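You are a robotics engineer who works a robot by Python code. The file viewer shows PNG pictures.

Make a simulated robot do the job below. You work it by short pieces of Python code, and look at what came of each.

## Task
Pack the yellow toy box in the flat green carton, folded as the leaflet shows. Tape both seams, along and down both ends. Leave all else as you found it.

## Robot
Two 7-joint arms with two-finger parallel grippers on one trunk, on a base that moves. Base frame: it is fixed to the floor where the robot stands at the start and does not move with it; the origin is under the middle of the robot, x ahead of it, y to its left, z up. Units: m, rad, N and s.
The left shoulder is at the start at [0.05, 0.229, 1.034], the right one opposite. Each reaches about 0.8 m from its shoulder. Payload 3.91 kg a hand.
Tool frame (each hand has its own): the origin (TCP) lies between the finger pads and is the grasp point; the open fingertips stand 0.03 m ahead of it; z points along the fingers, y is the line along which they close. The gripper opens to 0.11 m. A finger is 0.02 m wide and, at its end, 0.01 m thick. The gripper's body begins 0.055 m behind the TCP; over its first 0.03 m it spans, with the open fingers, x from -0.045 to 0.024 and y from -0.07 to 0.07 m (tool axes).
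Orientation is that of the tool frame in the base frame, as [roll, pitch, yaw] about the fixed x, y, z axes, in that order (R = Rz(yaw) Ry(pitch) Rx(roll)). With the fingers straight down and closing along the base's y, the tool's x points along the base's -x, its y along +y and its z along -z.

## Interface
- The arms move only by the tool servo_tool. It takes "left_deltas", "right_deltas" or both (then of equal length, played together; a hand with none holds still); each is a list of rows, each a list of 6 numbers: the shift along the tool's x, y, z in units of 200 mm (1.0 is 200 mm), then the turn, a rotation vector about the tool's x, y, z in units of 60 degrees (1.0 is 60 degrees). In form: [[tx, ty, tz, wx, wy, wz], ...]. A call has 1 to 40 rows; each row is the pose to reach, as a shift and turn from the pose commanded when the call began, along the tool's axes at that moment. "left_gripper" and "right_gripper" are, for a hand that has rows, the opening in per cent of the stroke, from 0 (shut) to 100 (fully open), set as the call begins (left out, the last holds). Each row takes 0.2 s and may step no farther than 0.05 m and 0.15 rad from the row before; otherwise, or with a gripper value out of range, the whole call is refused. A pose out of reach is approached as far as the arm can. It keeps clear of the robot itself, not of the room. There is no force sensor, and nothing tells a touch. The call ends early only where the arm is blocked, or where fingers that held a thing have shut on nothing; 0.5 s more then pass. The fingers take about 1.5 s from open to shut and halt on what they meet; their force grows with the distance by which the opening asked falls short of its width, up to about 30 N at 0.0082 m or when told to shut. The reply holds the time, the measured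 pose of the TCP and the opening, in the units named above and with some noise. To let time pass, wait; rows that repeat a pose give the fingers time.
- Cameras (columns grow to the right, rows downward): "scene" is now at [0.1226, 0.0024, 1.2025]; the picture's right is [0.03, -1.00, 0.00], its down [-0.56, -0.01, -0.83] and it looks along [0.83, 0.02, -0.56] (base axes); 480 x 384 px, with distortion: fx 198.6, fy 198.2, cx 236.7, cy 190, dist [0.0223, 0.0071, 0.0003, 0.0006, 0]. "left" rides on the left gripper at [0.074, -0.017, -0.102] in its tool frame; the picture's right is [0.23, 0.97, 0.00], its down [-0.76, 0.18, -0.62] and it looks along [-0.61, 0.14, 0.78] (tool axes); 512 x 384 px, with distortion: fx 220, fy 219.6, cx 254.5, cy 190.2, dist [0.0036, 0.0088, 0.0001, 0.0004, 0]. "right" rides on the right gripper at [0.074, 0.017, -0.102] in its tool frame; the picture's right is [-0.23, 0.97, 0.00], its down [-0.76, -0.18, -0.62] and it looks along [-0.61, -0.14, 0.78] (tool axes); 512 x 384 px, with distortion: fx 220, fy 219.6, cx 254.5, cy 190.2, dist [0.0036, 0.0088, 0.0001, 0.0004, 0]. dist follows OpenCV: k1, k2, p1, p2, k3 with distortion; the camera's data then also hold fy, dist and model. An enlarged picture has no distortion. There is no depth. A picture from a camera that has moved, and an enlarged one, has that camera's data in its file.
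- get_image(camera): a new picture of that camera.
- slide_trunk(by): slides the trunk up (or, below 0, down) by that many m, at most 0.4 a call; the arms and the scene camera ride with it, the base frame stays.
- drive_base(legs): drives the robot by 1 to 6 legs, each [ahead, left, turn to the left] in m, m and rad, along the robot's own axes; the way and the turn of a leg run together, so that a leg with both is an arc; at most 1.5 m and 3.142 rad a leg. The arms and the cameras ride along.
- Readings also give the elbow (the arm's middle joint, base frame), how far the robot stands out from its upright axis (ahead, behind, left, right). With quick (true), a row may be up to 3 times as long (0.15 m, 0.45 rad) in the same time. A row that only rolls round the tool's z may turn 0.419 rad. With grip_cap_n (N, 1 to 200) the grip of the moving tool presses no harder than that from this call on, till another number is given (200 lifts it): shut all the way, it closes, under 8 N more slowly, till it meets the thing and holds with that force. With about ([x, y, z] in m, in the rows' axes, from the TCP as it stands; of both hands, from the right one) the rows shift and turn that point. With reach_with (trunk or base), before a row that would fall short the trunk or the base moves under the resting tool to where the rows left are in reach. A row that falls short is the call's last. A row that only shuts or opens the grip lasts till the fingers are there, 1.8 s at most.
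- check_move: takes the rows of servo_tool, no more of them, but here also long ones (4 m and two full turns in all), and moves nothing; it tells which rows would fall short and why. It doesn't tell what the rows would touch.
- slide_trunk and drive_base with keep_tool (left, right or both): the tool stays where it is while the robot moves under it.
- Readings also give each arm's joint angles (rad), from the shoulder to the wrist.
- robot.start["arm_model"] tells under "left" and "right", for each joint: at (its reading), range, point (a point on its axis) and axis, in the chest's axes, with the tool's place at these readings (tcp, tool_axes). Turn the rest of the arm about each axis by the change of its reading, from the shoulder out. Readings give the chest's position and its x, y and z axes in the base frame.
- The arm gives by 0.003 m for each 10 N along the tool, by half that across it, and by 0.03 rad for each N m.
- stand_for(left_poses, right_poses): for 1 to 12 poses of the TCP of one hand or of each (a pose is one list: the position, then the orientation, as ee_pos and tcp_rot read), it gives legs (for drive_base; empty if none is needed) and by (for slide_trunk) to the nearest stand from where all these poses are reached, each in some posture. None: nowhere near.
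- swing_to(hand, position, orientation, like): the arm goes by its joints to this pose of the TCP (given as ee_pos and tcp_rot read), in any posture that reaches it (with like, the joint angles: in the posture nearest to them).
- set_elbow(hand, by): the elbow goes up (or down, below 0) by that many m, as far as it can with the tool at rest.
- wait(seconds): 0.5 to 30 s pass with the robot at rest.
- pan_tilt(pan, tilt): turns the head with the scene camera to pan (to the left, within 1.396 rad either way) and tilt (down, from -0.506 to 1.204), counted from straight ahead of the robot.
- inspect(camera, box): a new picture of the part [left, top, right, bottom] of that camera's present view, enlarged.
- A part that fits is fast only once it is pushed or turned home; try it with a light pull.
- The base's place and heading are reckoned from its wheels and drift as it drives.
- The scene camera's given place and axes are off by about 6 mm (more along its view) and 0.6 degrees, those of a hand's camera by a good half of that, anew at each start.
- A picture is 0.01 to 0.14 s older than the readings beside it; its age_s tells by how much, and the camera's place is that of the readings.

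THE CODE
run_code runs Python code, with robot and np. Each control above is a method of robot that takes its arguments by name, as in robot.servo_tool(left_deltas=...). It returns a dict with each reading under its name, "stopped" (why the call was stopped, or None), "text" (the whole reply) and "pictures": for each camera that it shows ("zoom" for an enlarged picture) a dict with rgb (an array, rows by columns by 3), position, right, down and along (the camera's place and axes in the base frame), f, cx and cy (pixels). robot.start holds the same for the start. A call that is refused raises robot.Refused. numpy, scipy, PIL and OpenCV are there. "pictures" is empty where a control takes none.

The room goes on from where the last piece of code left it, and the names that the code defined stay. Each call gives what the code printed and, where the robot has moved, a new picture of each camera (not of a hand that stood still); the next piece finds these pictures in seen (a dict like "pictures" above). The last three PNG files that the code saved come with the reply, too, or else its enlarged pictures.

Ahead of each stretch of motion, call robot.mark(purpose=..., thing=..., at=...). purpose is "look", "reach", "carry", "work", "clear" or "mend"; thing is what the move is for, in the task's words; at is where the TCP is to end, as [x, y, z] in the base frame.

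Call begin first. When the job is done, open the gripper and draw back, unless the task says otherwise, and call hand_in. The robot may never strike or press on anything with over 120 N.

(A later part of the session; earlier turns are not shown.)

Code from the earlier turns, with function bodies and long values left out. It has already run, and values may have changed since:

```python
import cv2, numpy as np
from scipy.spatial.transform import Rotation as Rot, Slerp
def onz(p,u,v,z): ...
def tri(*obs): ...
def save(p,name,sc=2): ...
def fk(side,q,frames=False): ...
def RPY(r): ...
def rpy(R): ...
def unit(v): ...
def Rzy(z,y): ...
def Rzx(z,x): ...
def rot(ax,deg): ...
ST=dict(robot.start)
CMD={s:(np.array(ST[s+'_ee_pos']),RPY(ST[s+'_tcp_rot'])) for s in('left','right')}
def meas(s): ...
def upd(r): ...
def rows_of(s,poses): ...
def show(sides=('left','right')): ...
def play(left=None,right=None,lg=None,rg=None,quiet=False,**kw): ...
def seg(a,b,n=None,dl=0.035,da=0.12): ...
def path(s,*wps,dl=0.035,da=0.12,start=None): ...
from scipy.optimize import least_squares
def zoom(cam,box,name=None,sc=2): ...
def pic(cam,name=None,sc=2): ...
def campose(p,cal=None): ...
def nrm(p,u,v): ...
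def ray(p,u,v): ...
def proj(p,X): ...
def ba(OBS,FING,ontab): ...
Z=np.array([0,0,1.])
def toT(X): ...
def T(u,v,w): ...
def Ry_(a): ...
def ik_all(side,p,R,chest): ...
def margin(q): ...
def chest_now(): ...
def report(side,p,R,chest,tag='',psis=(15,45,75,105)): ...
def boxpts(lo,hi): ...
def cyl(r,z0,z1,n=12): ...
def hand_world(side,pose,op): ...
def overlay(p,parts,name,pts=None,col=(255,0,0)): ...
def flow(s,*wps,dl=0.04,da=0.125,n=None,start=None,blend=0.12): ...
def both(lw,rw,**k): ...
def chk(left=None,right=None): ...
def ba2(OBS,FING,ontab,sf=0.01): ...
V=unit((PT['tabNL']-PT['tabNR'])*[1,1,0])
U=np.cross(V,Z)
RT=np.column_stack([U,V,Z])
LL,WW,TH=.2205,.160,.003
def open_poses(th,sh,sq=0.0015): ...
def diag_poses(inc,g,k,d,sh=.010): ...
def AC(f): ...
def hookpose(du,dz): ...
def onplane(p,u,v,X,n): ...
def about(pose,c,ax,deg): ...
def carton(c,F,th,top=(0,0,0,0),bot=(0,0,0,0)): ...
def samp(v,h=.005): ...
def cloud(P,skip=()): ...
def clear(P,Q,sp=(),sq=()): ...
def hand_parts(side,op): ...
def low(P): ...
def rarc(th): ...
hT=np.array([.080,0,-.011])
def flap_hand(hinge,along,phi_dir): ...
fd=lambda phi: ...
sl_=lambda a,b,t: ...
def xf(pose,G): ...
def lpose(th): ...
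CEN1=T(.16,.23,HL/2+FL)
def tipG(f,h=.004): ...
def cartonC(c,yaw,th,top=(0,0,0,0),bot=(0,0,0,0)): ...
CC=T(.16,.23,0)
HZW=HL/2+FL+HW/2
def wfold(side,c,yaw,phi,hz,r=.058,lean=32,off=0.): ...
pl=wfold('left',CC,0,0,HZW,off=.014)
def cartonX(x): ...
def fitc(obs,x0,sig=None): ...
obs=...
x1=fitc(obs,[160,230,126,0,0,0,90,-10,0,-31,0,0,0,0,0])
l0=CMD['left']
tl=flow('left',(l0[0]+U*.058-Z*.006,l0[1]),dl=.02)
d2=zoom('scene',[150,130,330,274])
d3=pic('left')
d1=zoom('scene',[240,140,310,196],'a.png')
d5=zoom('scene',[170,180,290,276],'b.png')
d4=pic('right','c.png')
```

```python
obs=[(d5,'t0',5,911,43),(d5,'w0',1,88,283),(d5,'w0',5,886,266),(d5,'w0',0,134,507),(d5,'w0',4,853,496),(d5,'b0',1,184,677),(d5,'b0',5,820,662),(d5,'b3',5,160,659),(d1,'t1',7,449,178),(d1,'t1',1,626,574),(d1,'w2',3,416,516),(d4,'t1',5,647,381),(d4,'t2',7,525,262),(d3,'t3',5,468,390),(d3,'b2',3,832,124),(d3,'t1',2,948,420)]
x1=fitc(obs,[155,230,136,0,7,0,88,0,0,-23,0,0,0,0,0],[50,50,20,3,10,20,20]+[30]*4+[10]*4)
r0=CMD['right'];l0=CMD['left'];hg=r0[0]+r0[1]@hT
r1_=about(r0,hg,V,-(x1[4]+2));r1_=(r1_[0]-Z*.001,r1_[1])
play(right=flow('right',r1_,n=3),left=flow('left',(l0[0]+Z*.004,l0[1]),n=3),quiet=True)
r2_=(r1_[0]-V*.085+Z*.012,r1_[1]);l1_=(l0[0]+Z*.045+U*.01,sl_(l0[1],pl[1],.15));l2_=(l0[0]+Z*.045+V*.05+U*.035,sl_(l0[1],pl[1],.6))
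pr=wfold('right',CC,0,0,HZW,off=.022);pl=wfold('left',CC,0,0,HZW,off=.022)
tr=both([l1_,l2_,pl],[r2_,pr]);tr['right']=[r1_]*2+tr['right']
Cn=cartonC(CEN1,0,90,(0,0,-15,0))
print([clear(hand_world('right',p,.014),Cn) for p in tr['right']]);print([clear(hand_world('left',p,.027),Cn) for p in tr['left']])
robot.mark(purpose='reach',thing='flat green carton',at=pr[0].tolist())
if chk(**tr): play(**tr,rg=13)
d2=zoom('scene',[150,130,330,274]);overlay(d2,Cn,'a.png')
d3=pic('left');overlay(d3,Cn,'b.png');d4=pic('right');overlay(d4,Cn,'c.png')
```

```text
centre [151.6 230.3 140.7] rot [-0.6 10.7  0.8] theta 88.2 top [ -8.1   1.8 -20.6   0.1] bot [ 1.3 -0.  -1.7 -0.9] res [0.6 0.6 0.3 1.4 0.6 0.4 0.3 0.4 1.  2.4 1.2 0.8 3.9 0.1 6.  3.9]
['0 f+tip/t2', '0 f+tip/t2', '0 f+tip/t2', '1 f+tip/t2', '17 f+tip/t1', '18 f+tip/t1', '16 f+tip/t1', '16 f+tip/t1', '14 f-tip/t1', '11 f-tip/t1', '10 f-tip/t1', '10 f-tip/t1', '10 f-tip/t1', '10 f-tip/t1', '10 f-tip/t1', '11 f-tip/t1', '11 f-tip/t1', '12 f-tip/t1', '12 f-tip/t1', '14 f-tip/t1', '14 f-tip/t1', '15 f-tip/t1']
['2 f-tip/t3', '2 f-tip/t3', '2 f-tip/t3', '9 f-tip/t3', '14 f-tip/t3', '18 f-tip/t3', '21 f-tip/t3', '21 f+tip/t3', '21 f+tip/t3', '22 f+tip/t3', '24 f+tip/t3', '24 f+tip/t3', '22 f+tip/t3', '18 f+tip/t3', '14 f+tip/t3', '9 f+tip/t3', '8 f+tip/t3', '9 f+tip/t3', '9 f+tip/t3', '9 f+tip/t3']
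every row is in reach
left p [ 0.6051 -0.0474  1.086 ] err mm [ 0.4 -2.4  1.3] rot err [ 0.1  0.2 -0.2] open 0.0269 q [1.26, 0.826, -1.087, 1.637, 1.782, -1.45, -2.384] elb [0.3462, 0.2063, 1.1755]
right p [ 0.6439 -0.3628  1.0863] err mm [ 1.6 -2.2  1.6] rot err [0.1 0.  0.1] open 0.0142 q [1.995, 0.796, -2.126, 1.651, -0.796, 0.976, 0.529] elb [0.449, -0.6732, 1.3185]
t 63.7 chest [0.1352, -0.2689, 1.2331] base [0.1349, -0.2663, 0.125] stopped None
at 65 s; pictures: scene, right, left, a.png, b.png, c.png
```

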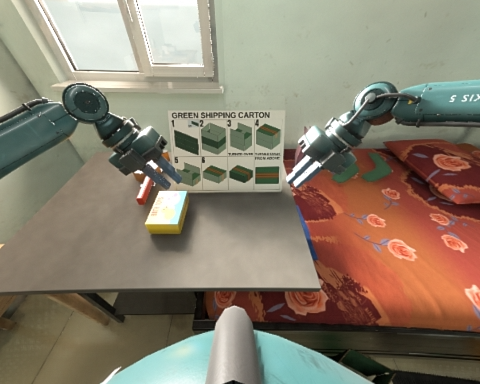

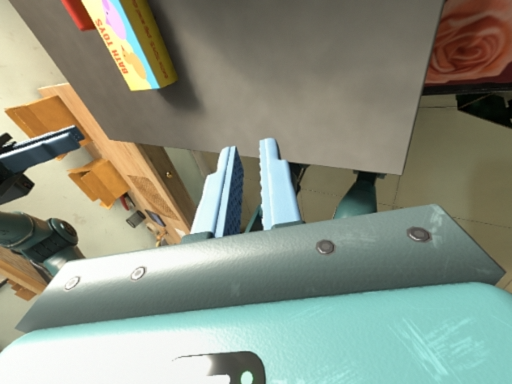

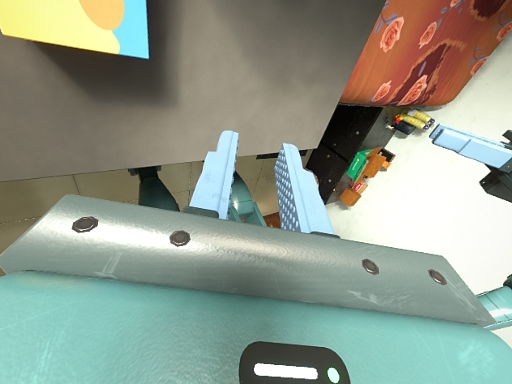

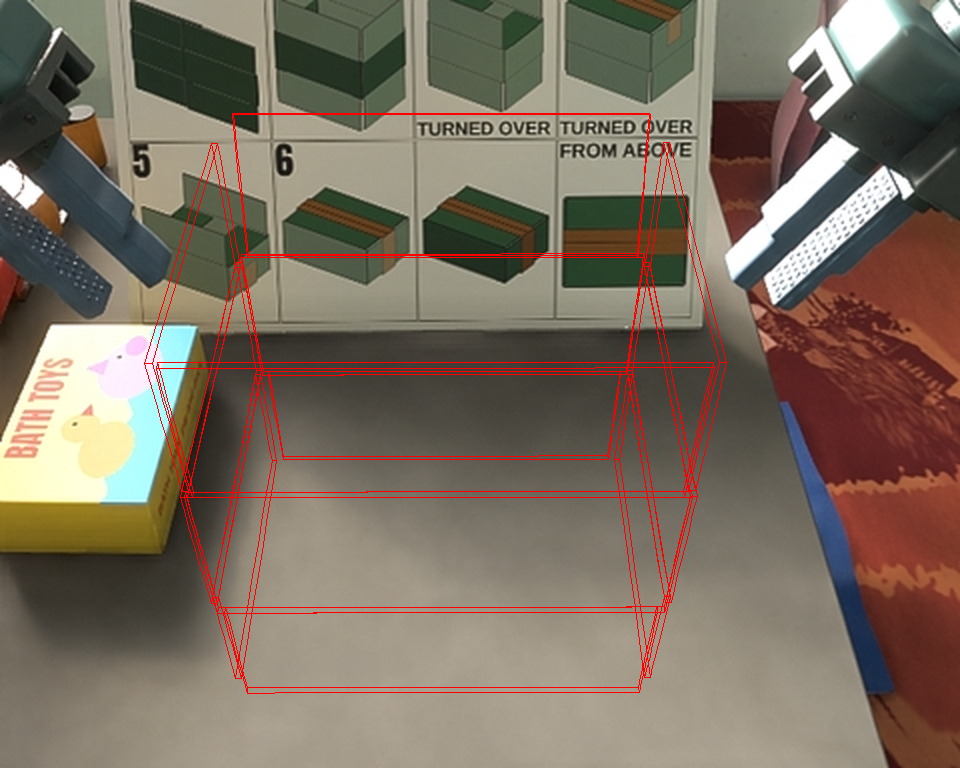

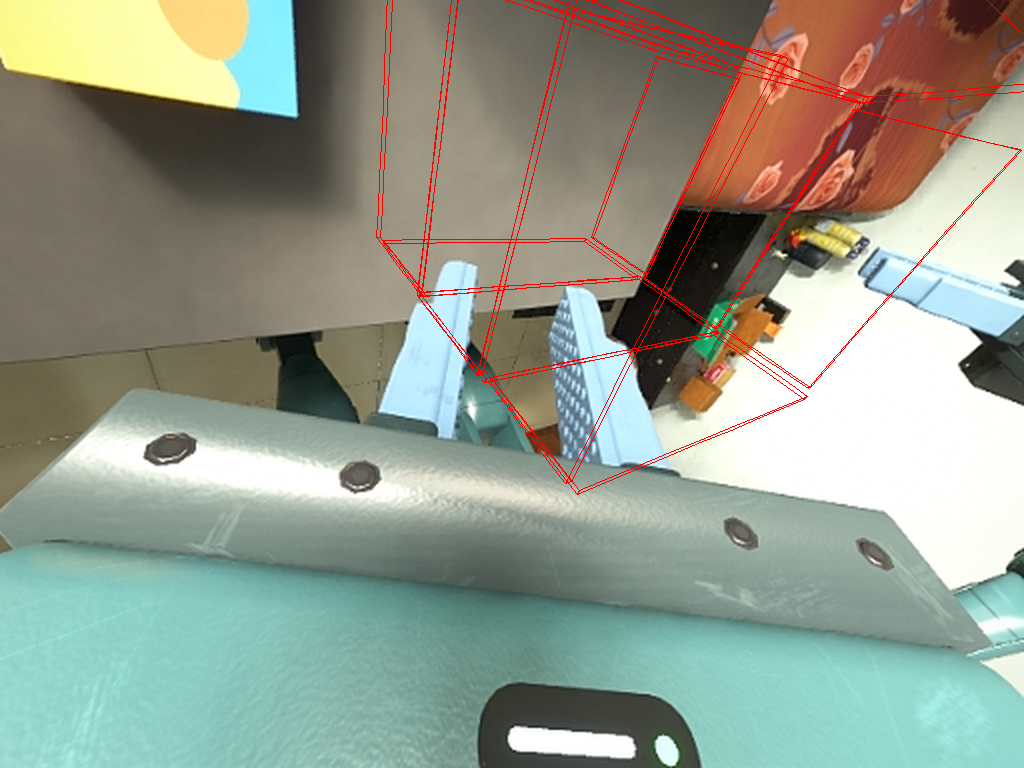

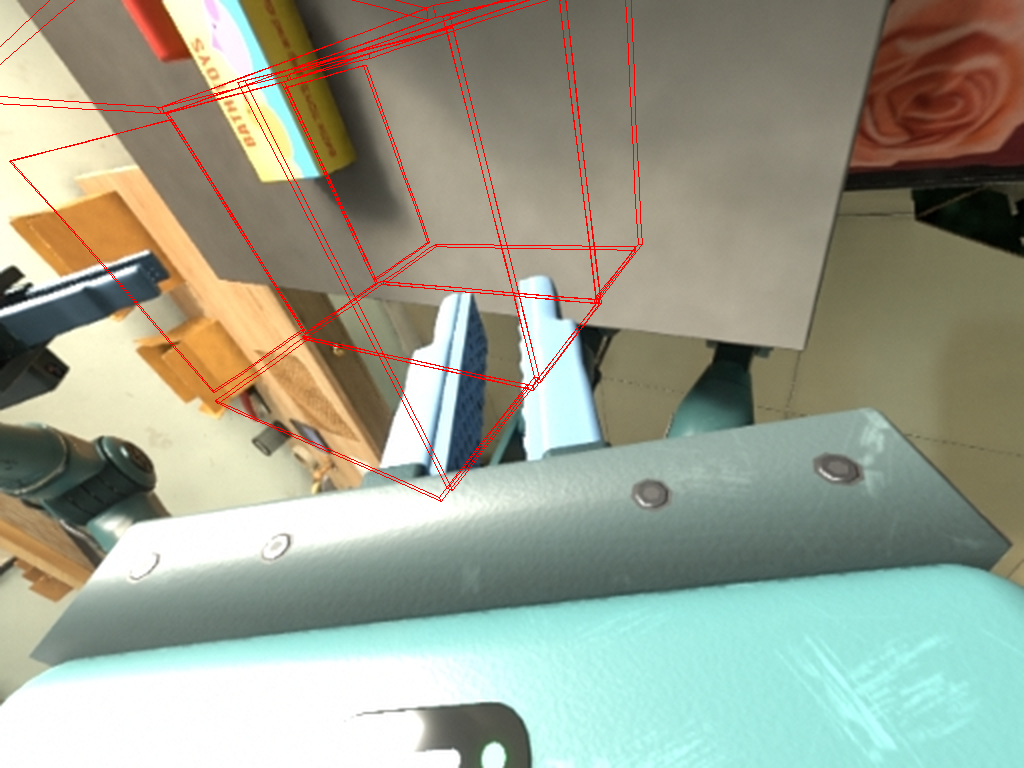

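```python
e0=pic('right');e1=zoom('right',[432,65,512,140],'b.png')
robot.mark(purpose='mend',thing='flat green carton',at=[.42,-.8,.16])
r=robot.pan_tilt(pan=-1.1,tilt=1.0);upd(r)
e2=pic('scene','a.png')
```

```text
at 66 s; pictures: scene, b.png, a.png
```

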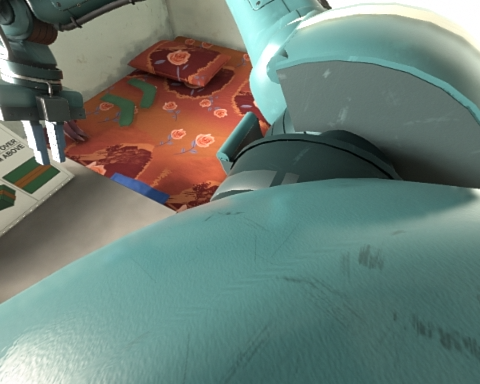

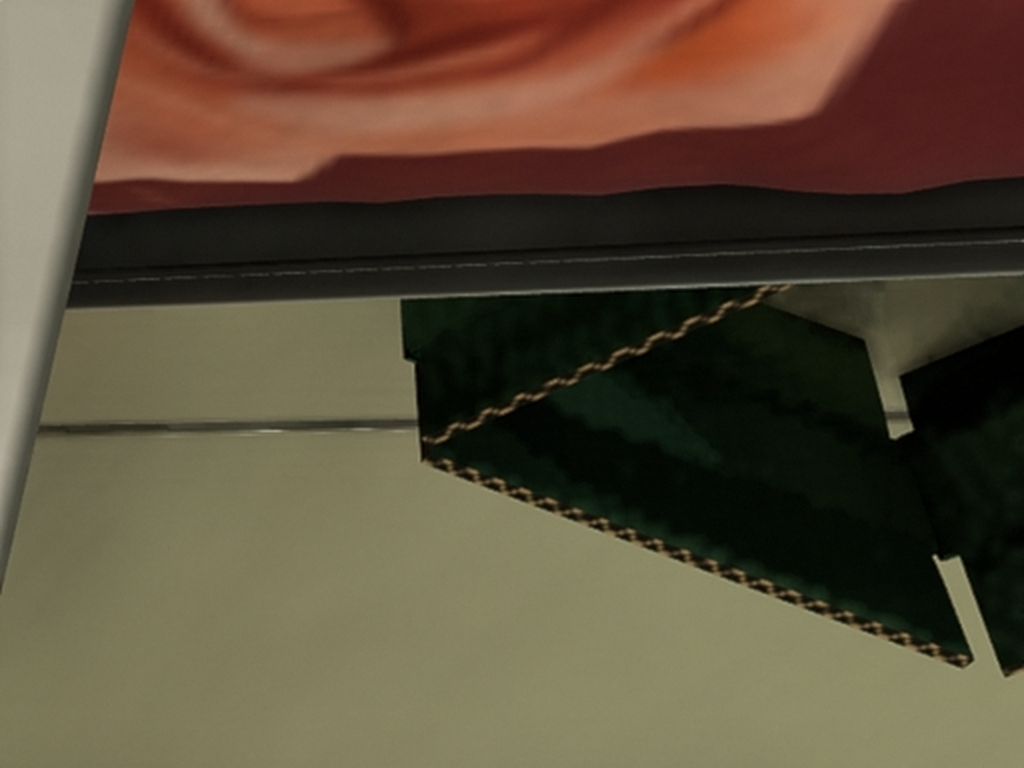

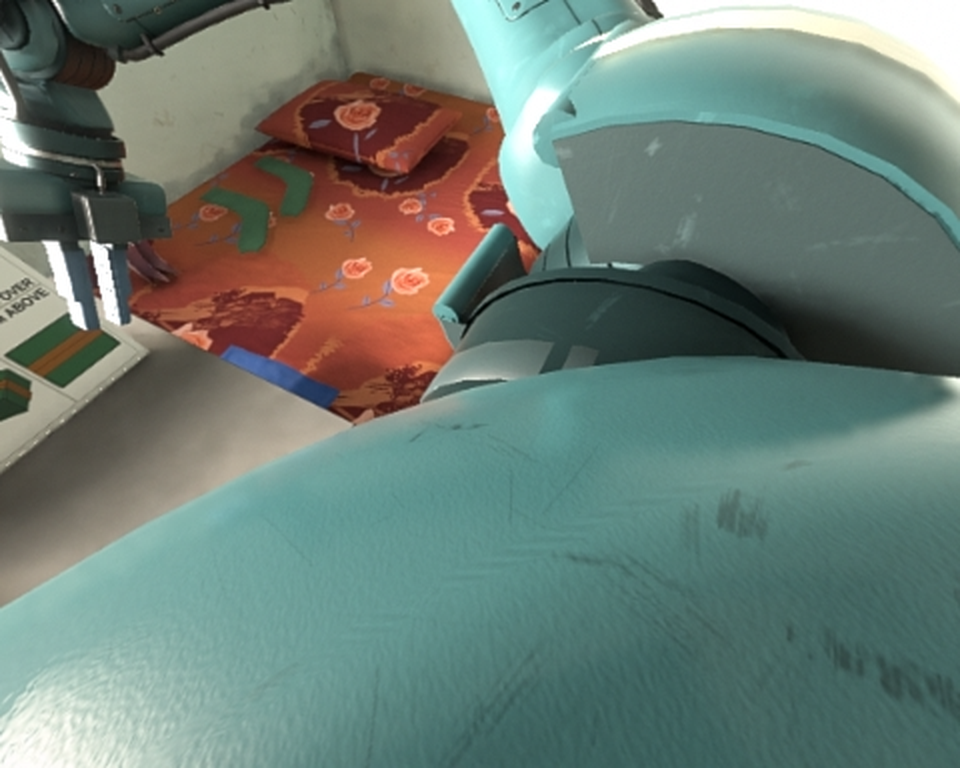

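```python
for uv in((424,455),(970,663),(790,286)): X=onz(e1,*uv,.25);print(X,toT(X))
print(toT(onz(e1,864,340,0)),toT(onz(e1,893,438,.08)),toT(onz(e1,940,557,.17)))
print('base',toT(np.array(ST['robot x, y, heading'])*[1,1,0]))
for z in (.42,.46,.5): print('bed edge',z,toT(onz(e1,100,306,z)),toT(onz(e1,1000,277,z)))
print('wheel',toT(onz(e0,740,345,.12)),toT(onz(d3,290,340,.12)))
for d in(.3,.36,.42):
  for pit in(0,20,35):
    ch=(np.array([0,0,.80]),np.eye(3));report('right',np.array([d,-.229,.225]),rot([0,1,0],-pit)@Rzx(-Z,[1,0,0]),ch,'%.2f %d'%(d,pit))
```

```text
[ 0.3552 -0.5727  0.25  ] [-0.1503 -0.1055 -0.5895]
[ 0.3068 -0.719   0.25  ] [-0.2156 -0.245  -0.5895]
[ 0.4106 -0.6339  0.25  ] [-0.1025 -0.1728 -0.5895]
[-0.2149 -0.2459 -0.8395] [-0.2179 -0.2463 -0.7595] [-0.2192 -0.2484 -0.6695]
base [-0.3327  0.225  -0.8395]
bed edge 0.42 [-0.0379 -0.0112 -0.4195] [-0.0398 -0.1737 -0.4195]
bed edge 0.46 [-0.0233 -0.0106 -0.3795] [-0.0251 -0.1642 -0.3795]
bed edge 0.5 [-0.0087 -0.0099 -0.3395] [-0.0104 -0.1548 -0.3395]
wheel [-0.5281  0.1386 -0.7195] [-0.5269  0.2992 -0.7195]
0.30 0 right br 0 .+++++.........++++++###############################+++...... [ 1.6  0.1 -1.4 -3. ] | [ 1.6  0.4 -1.3 -2.6] | [ 1.6  0.6 -1.1 -2.2] | [ 1.6  0.8 -0.8 -1.9]
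0.30 0 right br 1 ......................++++++++######################+++...... [ 1.6 -3.   1.4  0.2] | [ 1.6 -2.7  1.3  0.6] | [ 1.6 -2.5  1.1  0.9] | [ 1.6 -2.3  0.8  1.3]
0.30 20 right br 0 .++++++.......++++#################################++++...... [ 1.7  0.  -0.9 -2.9] | [ 1.7  0.1 -0.9 -2.4] | [ 1.7  0.1 -0.9 -1.9] | [ 1.7  0.1 -0.8 -1.4]
0.30 20 right br 1 ............................................................. [ 1.7 -3.1  0.9  0.2] | [ 1.7 -3.1  0.9  0.7] | [ 1.7 -3.   0.9  1.2] | [ 1.7 -3.   0.8  1.8]
0.30 35 right br 0 .+++++++.....+++###################################++++...... [ 1.7 -0.1 -0.6 -2.8] | [ 1.7 -0.3 -0.7 -2.1] | [ 1.7 -0.4 -0.8 -1.6] | [ 1.7 -0.3 -0.9 -1.1]
0.30 35 right br 1 .........................++++++++++++++++++++++.............. [1.7 3.  0.6 0.4] | [1.7 2.8 0.7 1. ] | [1.7 2.8 0.8 1.6] | [1.7 2.8 0.9 2. ]
0.36 0 right br 0 +++++...........++++++##############################++++..... [ 1.4  0.2 -1.4 -3. ] | [ 1.4  0.5 -1.3 -2.6] | [ 1.4  0.8 -1.1 -2.3] | [ 1.4  1.  -0.8 -2.1]
0.36 0 right br 1 .....................++++++#########################++++..... [ 1.4 -3.   1.4  0.2] | [ 1.4 -2.7  1.3  0.5] | [ 1.4 -2.4  1.1  0.8] | [ 1.4 -2.1  0.8  1.1]
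0.36 20 right br 0 ++++++.........++++#################################++++..... [ 1.5  0.1 -1.  -2.9] | [ 1.5  0.2 -0.9 -2.5] | [ 1.5  0.3 -0.9 -2. ] | [ 1.5  0.3 -0.8 -1.5]
0.36 20 right br 1 ............................................................. [ 1.5 -3.1  1.   0.2] | [ 1.5 -3.   0.9  0.7] | [ 1.5 -2.9  0.9  1.1] | [ 1.5 -2.9  0.8  1.6]
0.36 35 right br 0 ++++++++.....++++###################################++++..... [ 1.5 -0.1 -0.6 -2.8] | [ 1.5 -0.2 -0.7 -2.2] | [ 1.5 -0.2 -0.8 -1.7] | [ 1.5 -0.2 -0.8 -1.2]
0.36 35 right br 1 ............................................................. [1.5 3.1 0.6 0.3] | [1.5 3.  0.7 0.9] | [1.5 2.9 0.8 1.5] | [1.5 2.9 0.8 2. ]
0.42 0 right br 0 ++++.............+++++++#############################++++.... [ 1.1  0.2 -1.3 -3. ] | [ 1.1  0.5 -1.2 -2.7] | [ 1.1  0.9 -1.  -2.5] | [ 1.1  1.2 -0.8 -2.3]
0.42 0 right br 1 ++.................++++++############################++++.... [ 1.1 -3.   1.3  0.1] | [ 1.1 -2.6  1.2  0.4] | [ 1.1 -2.3  1.   0.7] | [ 1.1 -1.9  0.8  0.8]
0.42 20 right br 0 ++++++.........+++++################################++++..... [ 1.4  0.1 -1.  -2.9] | [ 1.4  0.3 -0.9 -2.5] | [ 1.4  0.4 -0.8 -2.1] | [ 1.4  0.5 -0.7 -1.7]
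0.42 20 right br 1 .............................+++++++++++++++++++++++++++..... [ 1.4 -3.   1.   0.2] | [ 1.4 -2.9  0.9  0.6] | [ 1.4 -2.7  0.8  1. ] | [ 1.4 -2.7  0.7  1.4]
0.42 35 right br 0 +++++++.......+++###################################++++..... [ 1.4 -0.  -0.7 -2.9] | [ 1.4 -0.1 -0.7 -2.3] | [ 1.4 -0.1 -0.7 -1.8] | [ 1.4 -0.1 -0.7 -1.2]
0.42 35 right br 1 ............................................................. [1.4 3.1 0.7 0.3] | [1.4 3.1 0.7 0.8] | [1.4 3.1 0.7 1.4] | [1.4 3.1 0.7 1.9]
at 66 s; pictures: none, as the robot has not moved
```

```python
K1=onz(e1,424,455,.25);K2=onz(e1,970,663,.25);fdv=unit(K1-K2)
Rf=Rzx(-Z,fdv);pf=(K1+K2)/2;pf[2]=.64
r0=CMD['right']
w1=(T(.03,-.16,.17),sl_(r0[1],Rf,.5))
trr=flow('right',w1,(pf,Rf))
for p in trr[::4]+[trr[-1]]: report('right',*p,chest_now(),str(toT(p[0]).round(2)))
report('right',pf-Z*.11,Rf,chest_now(),'grasp')
ok=chk(right=trr)
```

```text
[0.15 0.05 0.24] right br 0 ......................+++++#######################++++....... [ 1.7  1.1 -2.2 -2.5] | [ 1.7  1.5 -1.8 -2.4] | [ 1.7  1.8 -1.4 -2.4] | [ 1.7  2.2 -1.1 -2.6]
[0.15 0.05 0.24] right br 1 ......................+++++#######################++++....... [ 1.7 -2.1  2.2  0.6] | [ 1.7 -1.7  1.8  0.8] | [ 1.7 -1.3  1.4  0.7] | [ 1.7 -0.9  1.1  0.6]
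[ 0.08 -0.08  0.2 ] right br 0 ...........................+++++++++++................+++++.. [ 1.9  1.  -2.4 -3.1] | [ 1.9  1.4 -2.  -2.9] | [ 1.9  1.7 -1.6 -2.9] | [ 1.9  2.1 -1.2 -3.1]
[ 0.08 -0.08  0.2 ] right br 1 ...........................++++###############++########+++++ [ 1.9 -2.1  2.4  0.1] | [ 1.9 -1.7  2.   0.2] | [ 1.9 -1.4  1.6  0.2] | [ 1.9 -1.1  1.2  0.1]
[ 0.   -0.16  0.12] right br 0 .........................++++++++++++++++++++++++#########+++ [ 2.   0.8 -2.3  2.6] | [ 2.   1.3 -1.9  2.8] | [ 2.   1.6 -1.5  2.9] | [ 2.   1.9 -1.1  2.8]
[ 0.   -0.16  0.12] right br 1 .........................+++++############################+++ [ 2.  -2.3  2.3 -0.6] | [ 2.  -1.9  1.9 -0.3] | [ 2.  -1.6  1.5 -0.3] | [ 2.  -1.3  1.1 -0.3]
[-0.08 -0.17 -0.02] right br 0 ..........+++++++####################+++++...++++++.......... [ 2.   0.7 -1.8  2.2] | [ 2.   1.  -1.5  2.5] | [ 2.   1.2 -1.1  2.7] | [ 2.   1.4 -0.6  2.9]
[-0.08 -0.17 -0.02] right br 1 ..........+++++++########################+...++++++++++++.... [ 2.  -2.4  1.8 -0.9] | [ 2.  -2.1  1.5 -0.6] | [ 2.  -1.9  1.1 -0.4] | [ 2.  -1.8  0.6 -0.3]
[-0.16 -0.17 -0.15] right br 0 ###################################++++......++.............. [ 1.8  0.6 -1.2  2. ] | [ 1.8  0.7 -1.   2.4] | [ 1.8  0.8 -0.7  2.8] | [ 1.8  0.6 -0.4 -2.9]
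[-0.16 -0.17 -0.15] right br 1 ......++++++++###############################++.............. [ 1.8 -2.6  1.2 -1.1] | [ 1.8 -2.4  1.  -0.8] | [ 1.8 -2.4  0.7 -0.4] | [ 1.8 -2.6  0.4  0.2]
[-0.18 -0.18 -0.2 ] right br 0 ##################################++++.....+++#+++........... [ 1.6  0.5 -1.   1.9] | [ 1.6  0.6 -0.8  2.3] | [ 1.6  0.6 -0.6  2.8] | [ 1.6  0.3 -0.4 -2.8]
[-0.18 -0.18 -0.2 ] right br 1 ......+++++++++++#######################++++++............... [ 1.6 -2.6  1.  -1.2] | [ 1.6 -2.5  0.8 -0.8] | [ 1.6 -2.5  0.6 -0.3] | [ 1.6 -2.8  0.4  0.4]
grasp right br 0 #######################################+++....+####++++...... [ 1.   0.5 -0.7  1.8] | [ 1.   0.7 -0.6  2.2] | [ 1.   0.8 -0.4  2.6] | [ 1.   0.5 -0.2 -3. ]
grasp right br 1 .....++++++++++##############################+++......+...... [ 1.  -2.6  0.7 -1.3] | [ 1.  -2.4  0.6 -1. ] | [ 1.  -2.4  0.4 -0.6] | [ 1.  -2.6  0.2  0.2]
every row is in reach
at 66 s; pictures: scene
```

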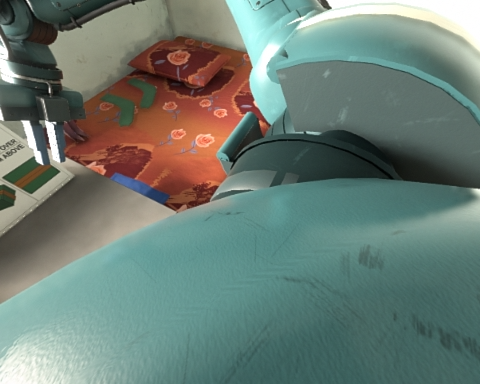

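```python
play(right=trr,rg=65)
r=robot.pan_tilt(pan=0.0,tilt=0.72);upd(r)
e3=pic('right','a.png');e4=zoom('right',[120,0,380,195],'b.png')
```

```text
right p [ 0.3308 -0.6478  0.641 ] err mm [-0.2 -2.   1. ] rot err [ 0.3  0.2 -0.1] open 0.0713 q [0.557, 1.168, -1.986, 1.632, -2.723, 0.435, 0.222] elb [0.315, -0.7607, 1.1119]
t 70.4 chest [0.1352, -0.2688, 1.2328] base [0.1349, -0.2662, 0.125] stopped None
at 72 s; pictures: scene, right, a.png, b.png
```

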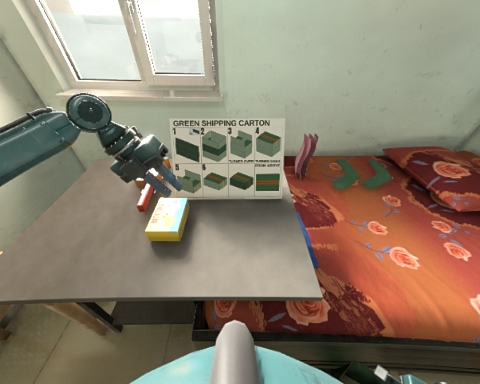

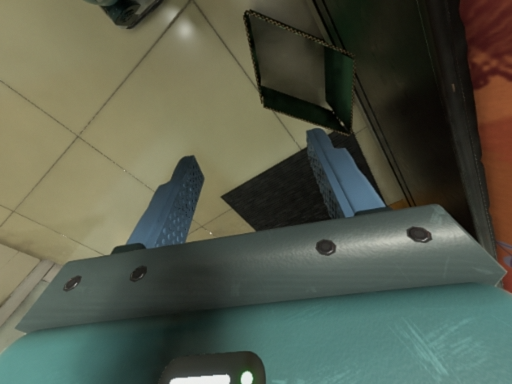

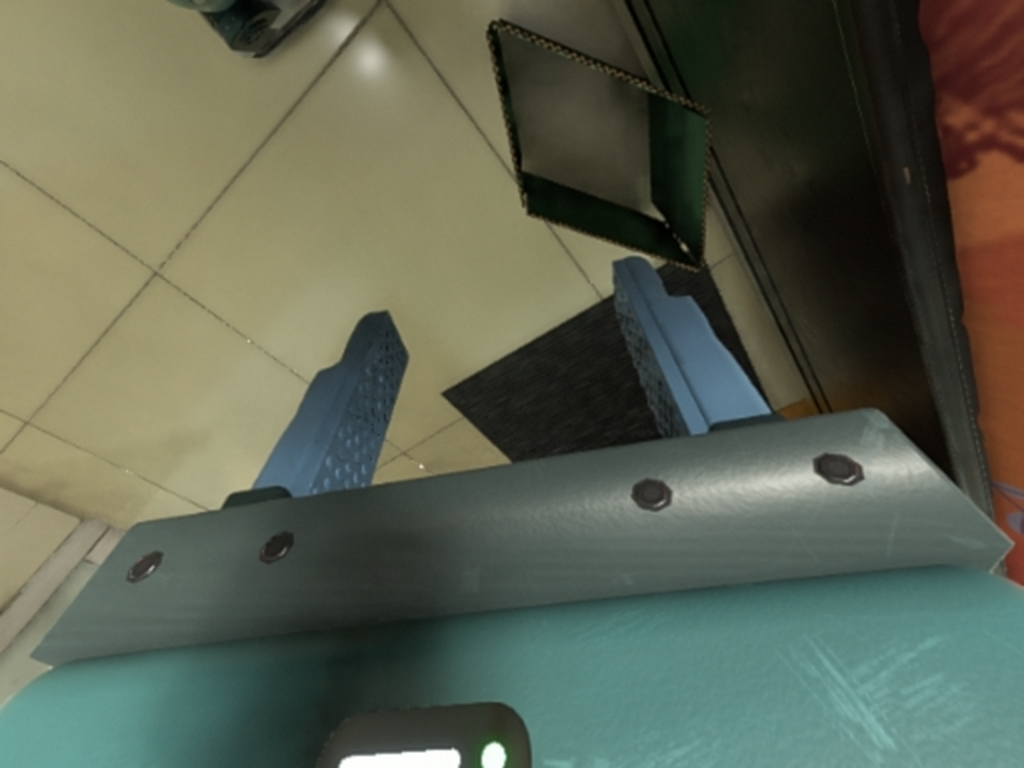

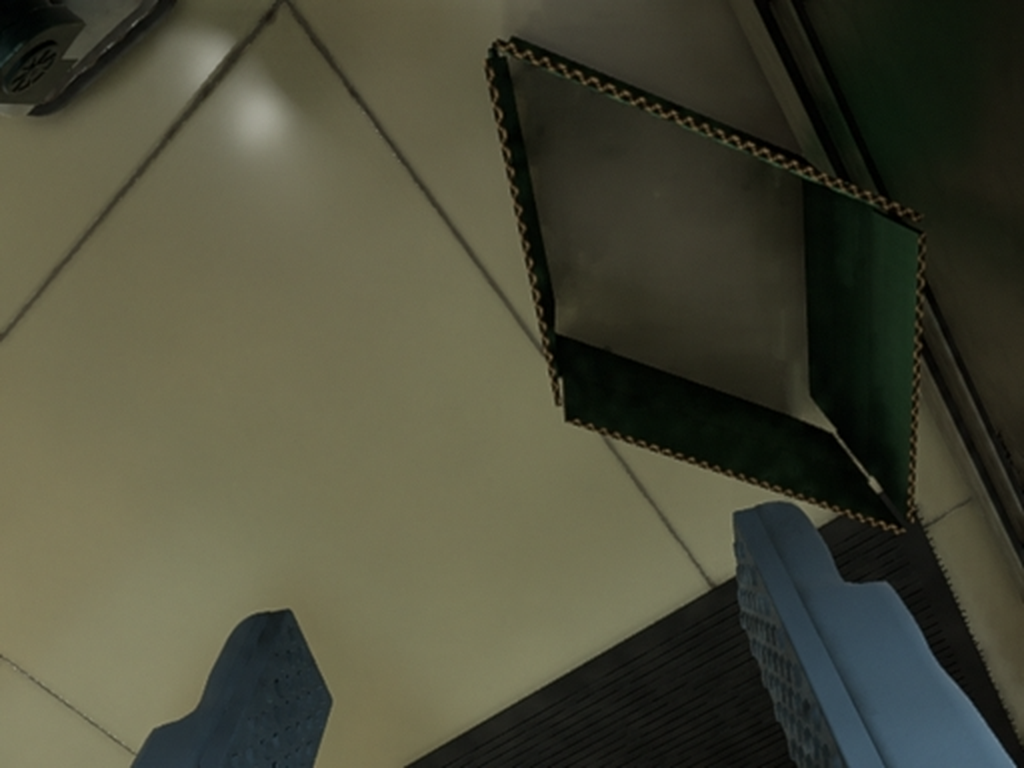

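```python
print(tri((e1,424,459),(e4,489,58)),tri((e1,970,663),(e4,557,405)),K1,K2)
for dz in (.15,.3): report('left',*CMD['left'],(chest_now()[0]-Z*dz,chest_now()[1]))
r=robot.slide_trunk(by=-0.29,keep_tool='left');upd(r);print(r['text'])
CMD['right']=(CMD['right'][0]+Z*(ST['chest position'][2]-1.2328),CMD['right'][1]);show()
e5=pic('right','a.png')
```

```text
(array([ 0.3556, -0.5742,  0.2524]), [0.0016, 0.0016]) (array([ 0.3067, -0.7191,  0.2498]), [0.0, 0.0]) [ 0.3552 -0.5727  0.25  ] [ 0.3068 -0.719   0.25  ]
 left br 0 ..........................+++++###################+++........ [ 1.5  1.3 -2.3 -2.3] | [ 1.5  1.7 -2.  -2.2] | [ 1.5  2.  -1.6 -2.3] | [ 1.5  2.4 -1.3 -2.5]
 left br 1 ..........................+++++####################++++...... [ 1.5 -1.9  2.3  0.9] | [ 1.5 -1.5  2.   0.9] | [ 1.5 -1.1  1.6  0.8] | [ 1.5 -0.7  1.3  0.6]
 left br 0 ................................+++++++++######++++.......... [ 1.1  1.3 -2.4 -2.2] | [ 1.1  1.8 -2.1 -2.2] | [ 1.1  2.2 -1.9 -2.3] | [ 1.1  2.6 -1.7 -2.5]
 left br 1 ................................+++++++++############++++.... [ 1.1 -1.8  2.4  0.9] | [ 1.1 -1.4  2.1  0.9] | [ 1.1 -1.   1.9  0.8] | [ 1.1 -0.6  1.7  0.6]
time: 77.1
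left_ee_pos: [0.6049, -0.0471, 1.0863]
left_tcp_rot: [2.585, 0.001, 0.118]
left_opening: 0.0269
left_joint angles: [1.888, 0.539, -1.0, 1.108, 1.986, -1.957, -2.251]
left_elbow: [0.3949, 0.1401, 1.0412]
right_ee_pos: [0.3321, -0.6482, 0.3512]
right_tcp_rot: [-3.137, -0.004, 1.25]
right_opening: 0.0713
right_joint angles: [0.553, 1.169, -1.979, 1.634, -2.721, 0.438, 0.216]
right_elbow: [0.3158, -0.7579, 0.8208]
trunk travel left (down, up): [-0.163, 0.34]
robot x, y, heading: [0.1349, -0.2663, 0.125]
stands out: [0.595, 0.295, 0.446, 0.571]
chest position: [0.1354, -0.2687, 0.9416]
chest axes: [[0.9924, 0.1233, 0.0001], [-0.1233, 0.9924, 0.0], [-0.0001, 0.0, 1.0]]
head pan, tilt: [0.0, 0.719]
left p [ 0.6049 -0.0471  1.0863] err mm [ 0.2 -2.1  1.6] rot err [ 0.1  0.1 -0. ] open 0.0269 q [1.888, 0.539, -1.0, 1.108, 1.986, -1.957, -2.251] elb [0.3949, 0.1401, 1.0412]
right p [ 0.3321 -0.6482  0.3512] err mm [ 1.1 -2.4  2.4] rot err [ 0.3  0.2 -0.1] open 0.0713 q [0.553, 1.169, -1.979, 1.634, -2.721, 0.438, 0.216] elb [0.3158, -0.7579, 0.8208]
t 77.1 chest [0.1354, -0.2687, 0.9416] base [0.1349, -0.2663, 0.125] stopped None
at 77 s; pictures: scene, right, a.png
```

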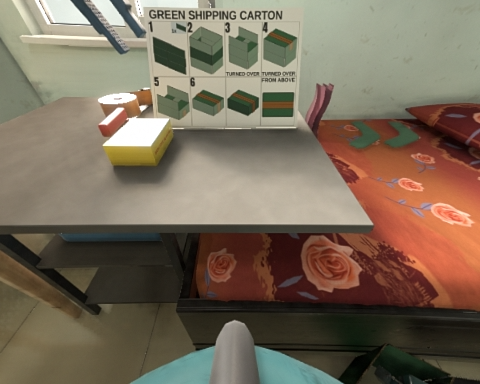

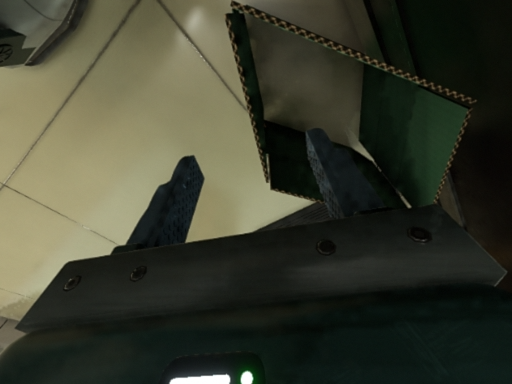

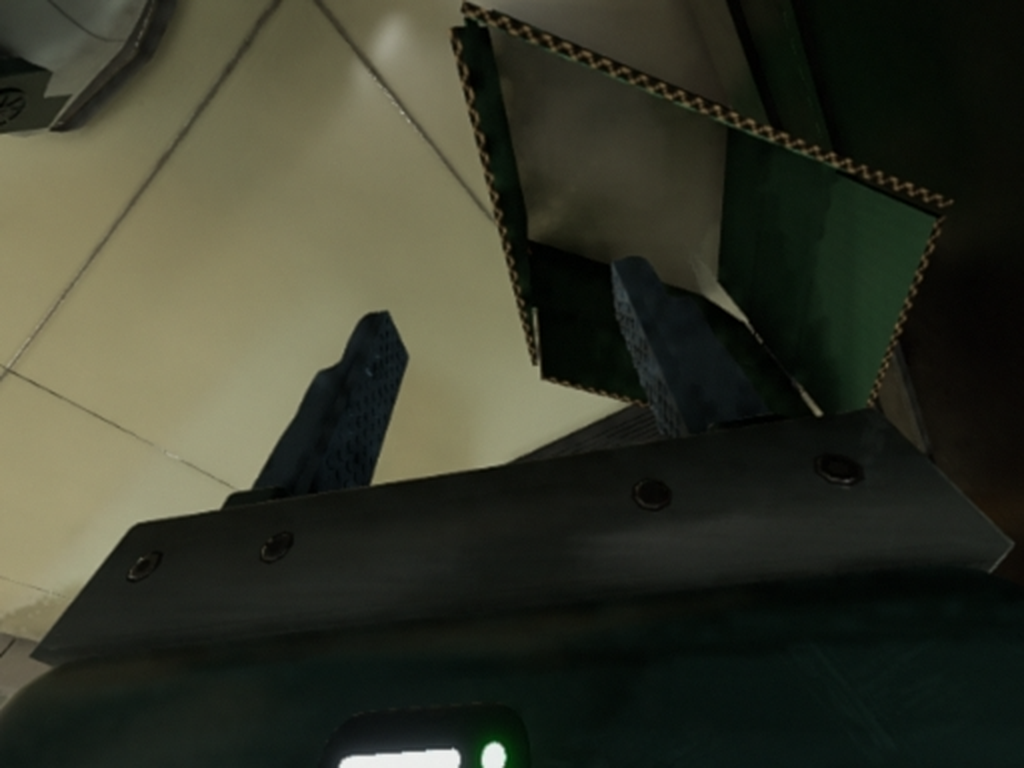

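```python
k1=tri((e5,456,28),(e4,489,58),(e1,424,459));k2=tri((e5,536,364),(e4,557,405),(e1,970,663));print(k1,k2)
k1=onz(e5,456,28,.249);k2=onz(e5,536,364,.249);print(k1,k2,np.linalg.norm(k1-k2))
fdv=unit(k1-k2);Rf=Rzx(-Z,fdv);gf=((k1+k2)/2-Z*.026,Rf)
trr=flow('right',gf,dl=.035)
robot.mark(purpose='mend',thing='flat green carton',at=gf[0].tolist())
if chk(right=trr):
    play(right=trr,rg=40,quiet=True)
    e6=pic('right','a.png')
    play(right=[gf],rg=0)
    e7=pic('right','b.png')
```

```text
(array([ 0.3554, -0.5747,  0.2511]), [0.0009, 0.0012, 0.002]) (array([ 0.306 , -0.7198,  0.2464]), [0.0007, 0.0003, 0.0008])
[ 0.3553 -0.5755  0.249 ] [ 0.3074 -0.7174  0.249 ] 0.14982808507315928
every row is in reach
right p [ 0.33   -0.6482  0.2237] err mm [-1.3 -1.7  0.7] rot err [-0.   0.2 -0.2] open 0.003 q [0.351, 0.737, -1.948, 0.922, -2.512, 0.154, 0.105] elb [0.3185, -0.6743, 0.7141]
t 79.5 chest [0.1354, -0.2699, 0.9428] base [0.1349, -0.2662, 0.125] stopped None
at 80 s; pictures: scene, right, a.png, b.png
```

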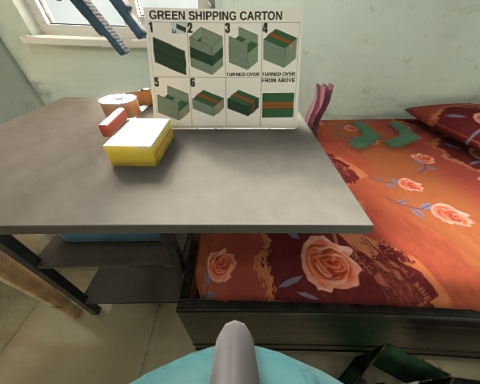

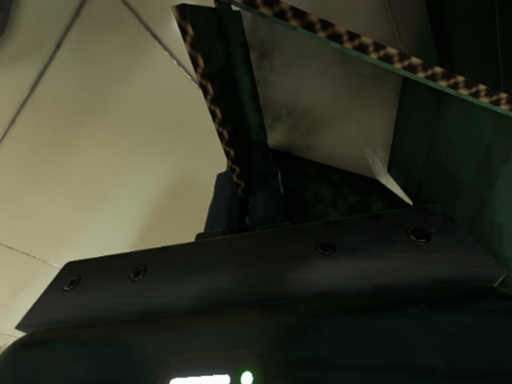

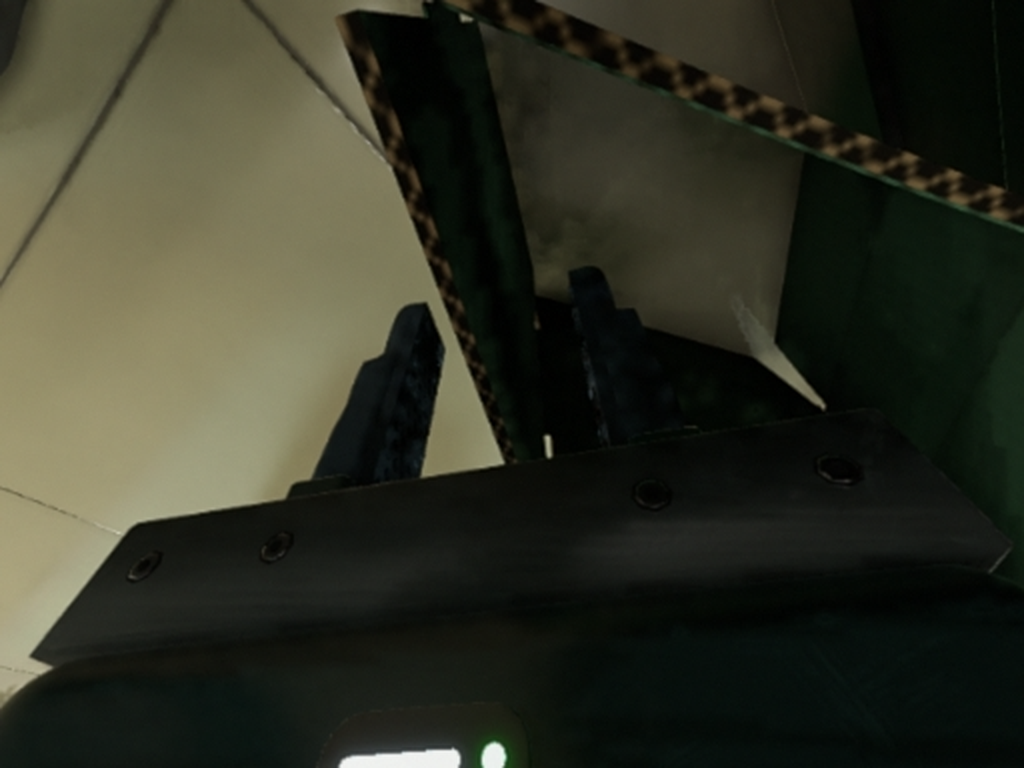

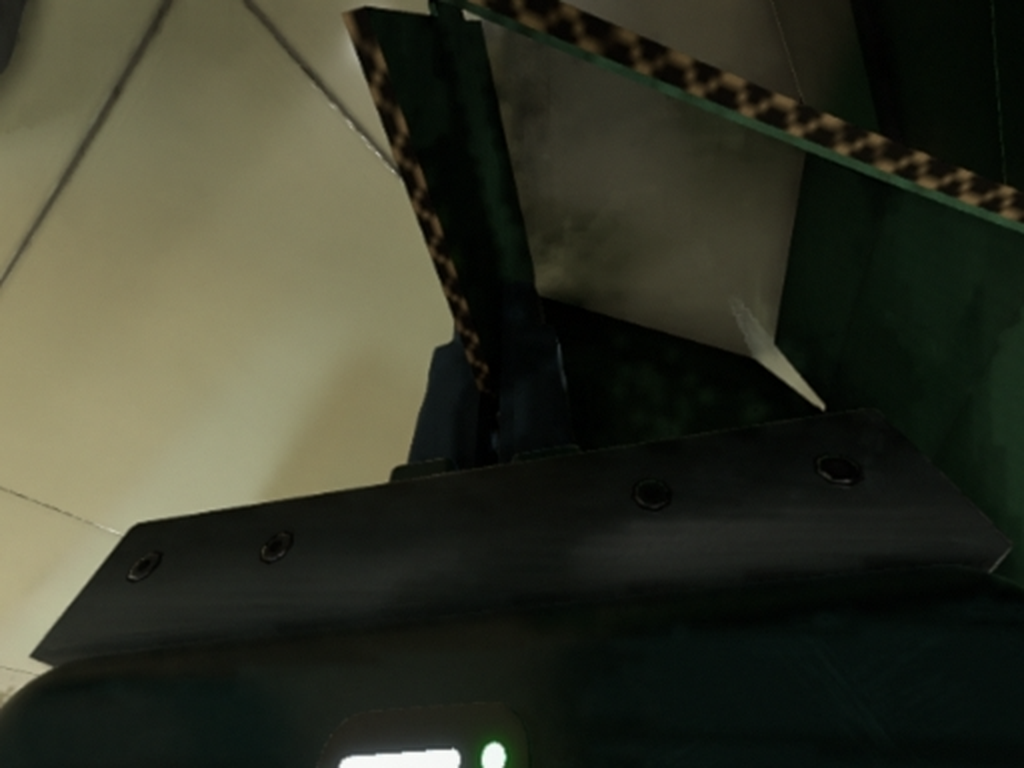

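```python
up=(gf[0]+Z*.14-U*.05-V*.03,Rf)
trr=flow('right',(gf[0]+Z*.05-U*.012,Rf),up,dl=.03)
robot.mark(purpose='mend',thing='flat green carton',at=T(.16,.14,.223).tolist())
if chk(right=trr):
    play(right=trr)
    e7=pic('right','a.png')
```

```text
every row is in reach
right p [ 0.2848 -0.6838  0.3652] err mm [-0.4 -1.6  2.2] rot err [ 0.1  0.2 -0.2] open 0.003 q [0.202, 1.29, -1.669, 1.669, -2.84, 0.387, 0.199] elb [0.2687, -0.7778, 0.8413]
t 81.3 chest [0.1355, -0.27, 0.9428] base [0.135, -0.2662, 0.125] stopped None
at 81 s; pictures: scene, right, a.png
```

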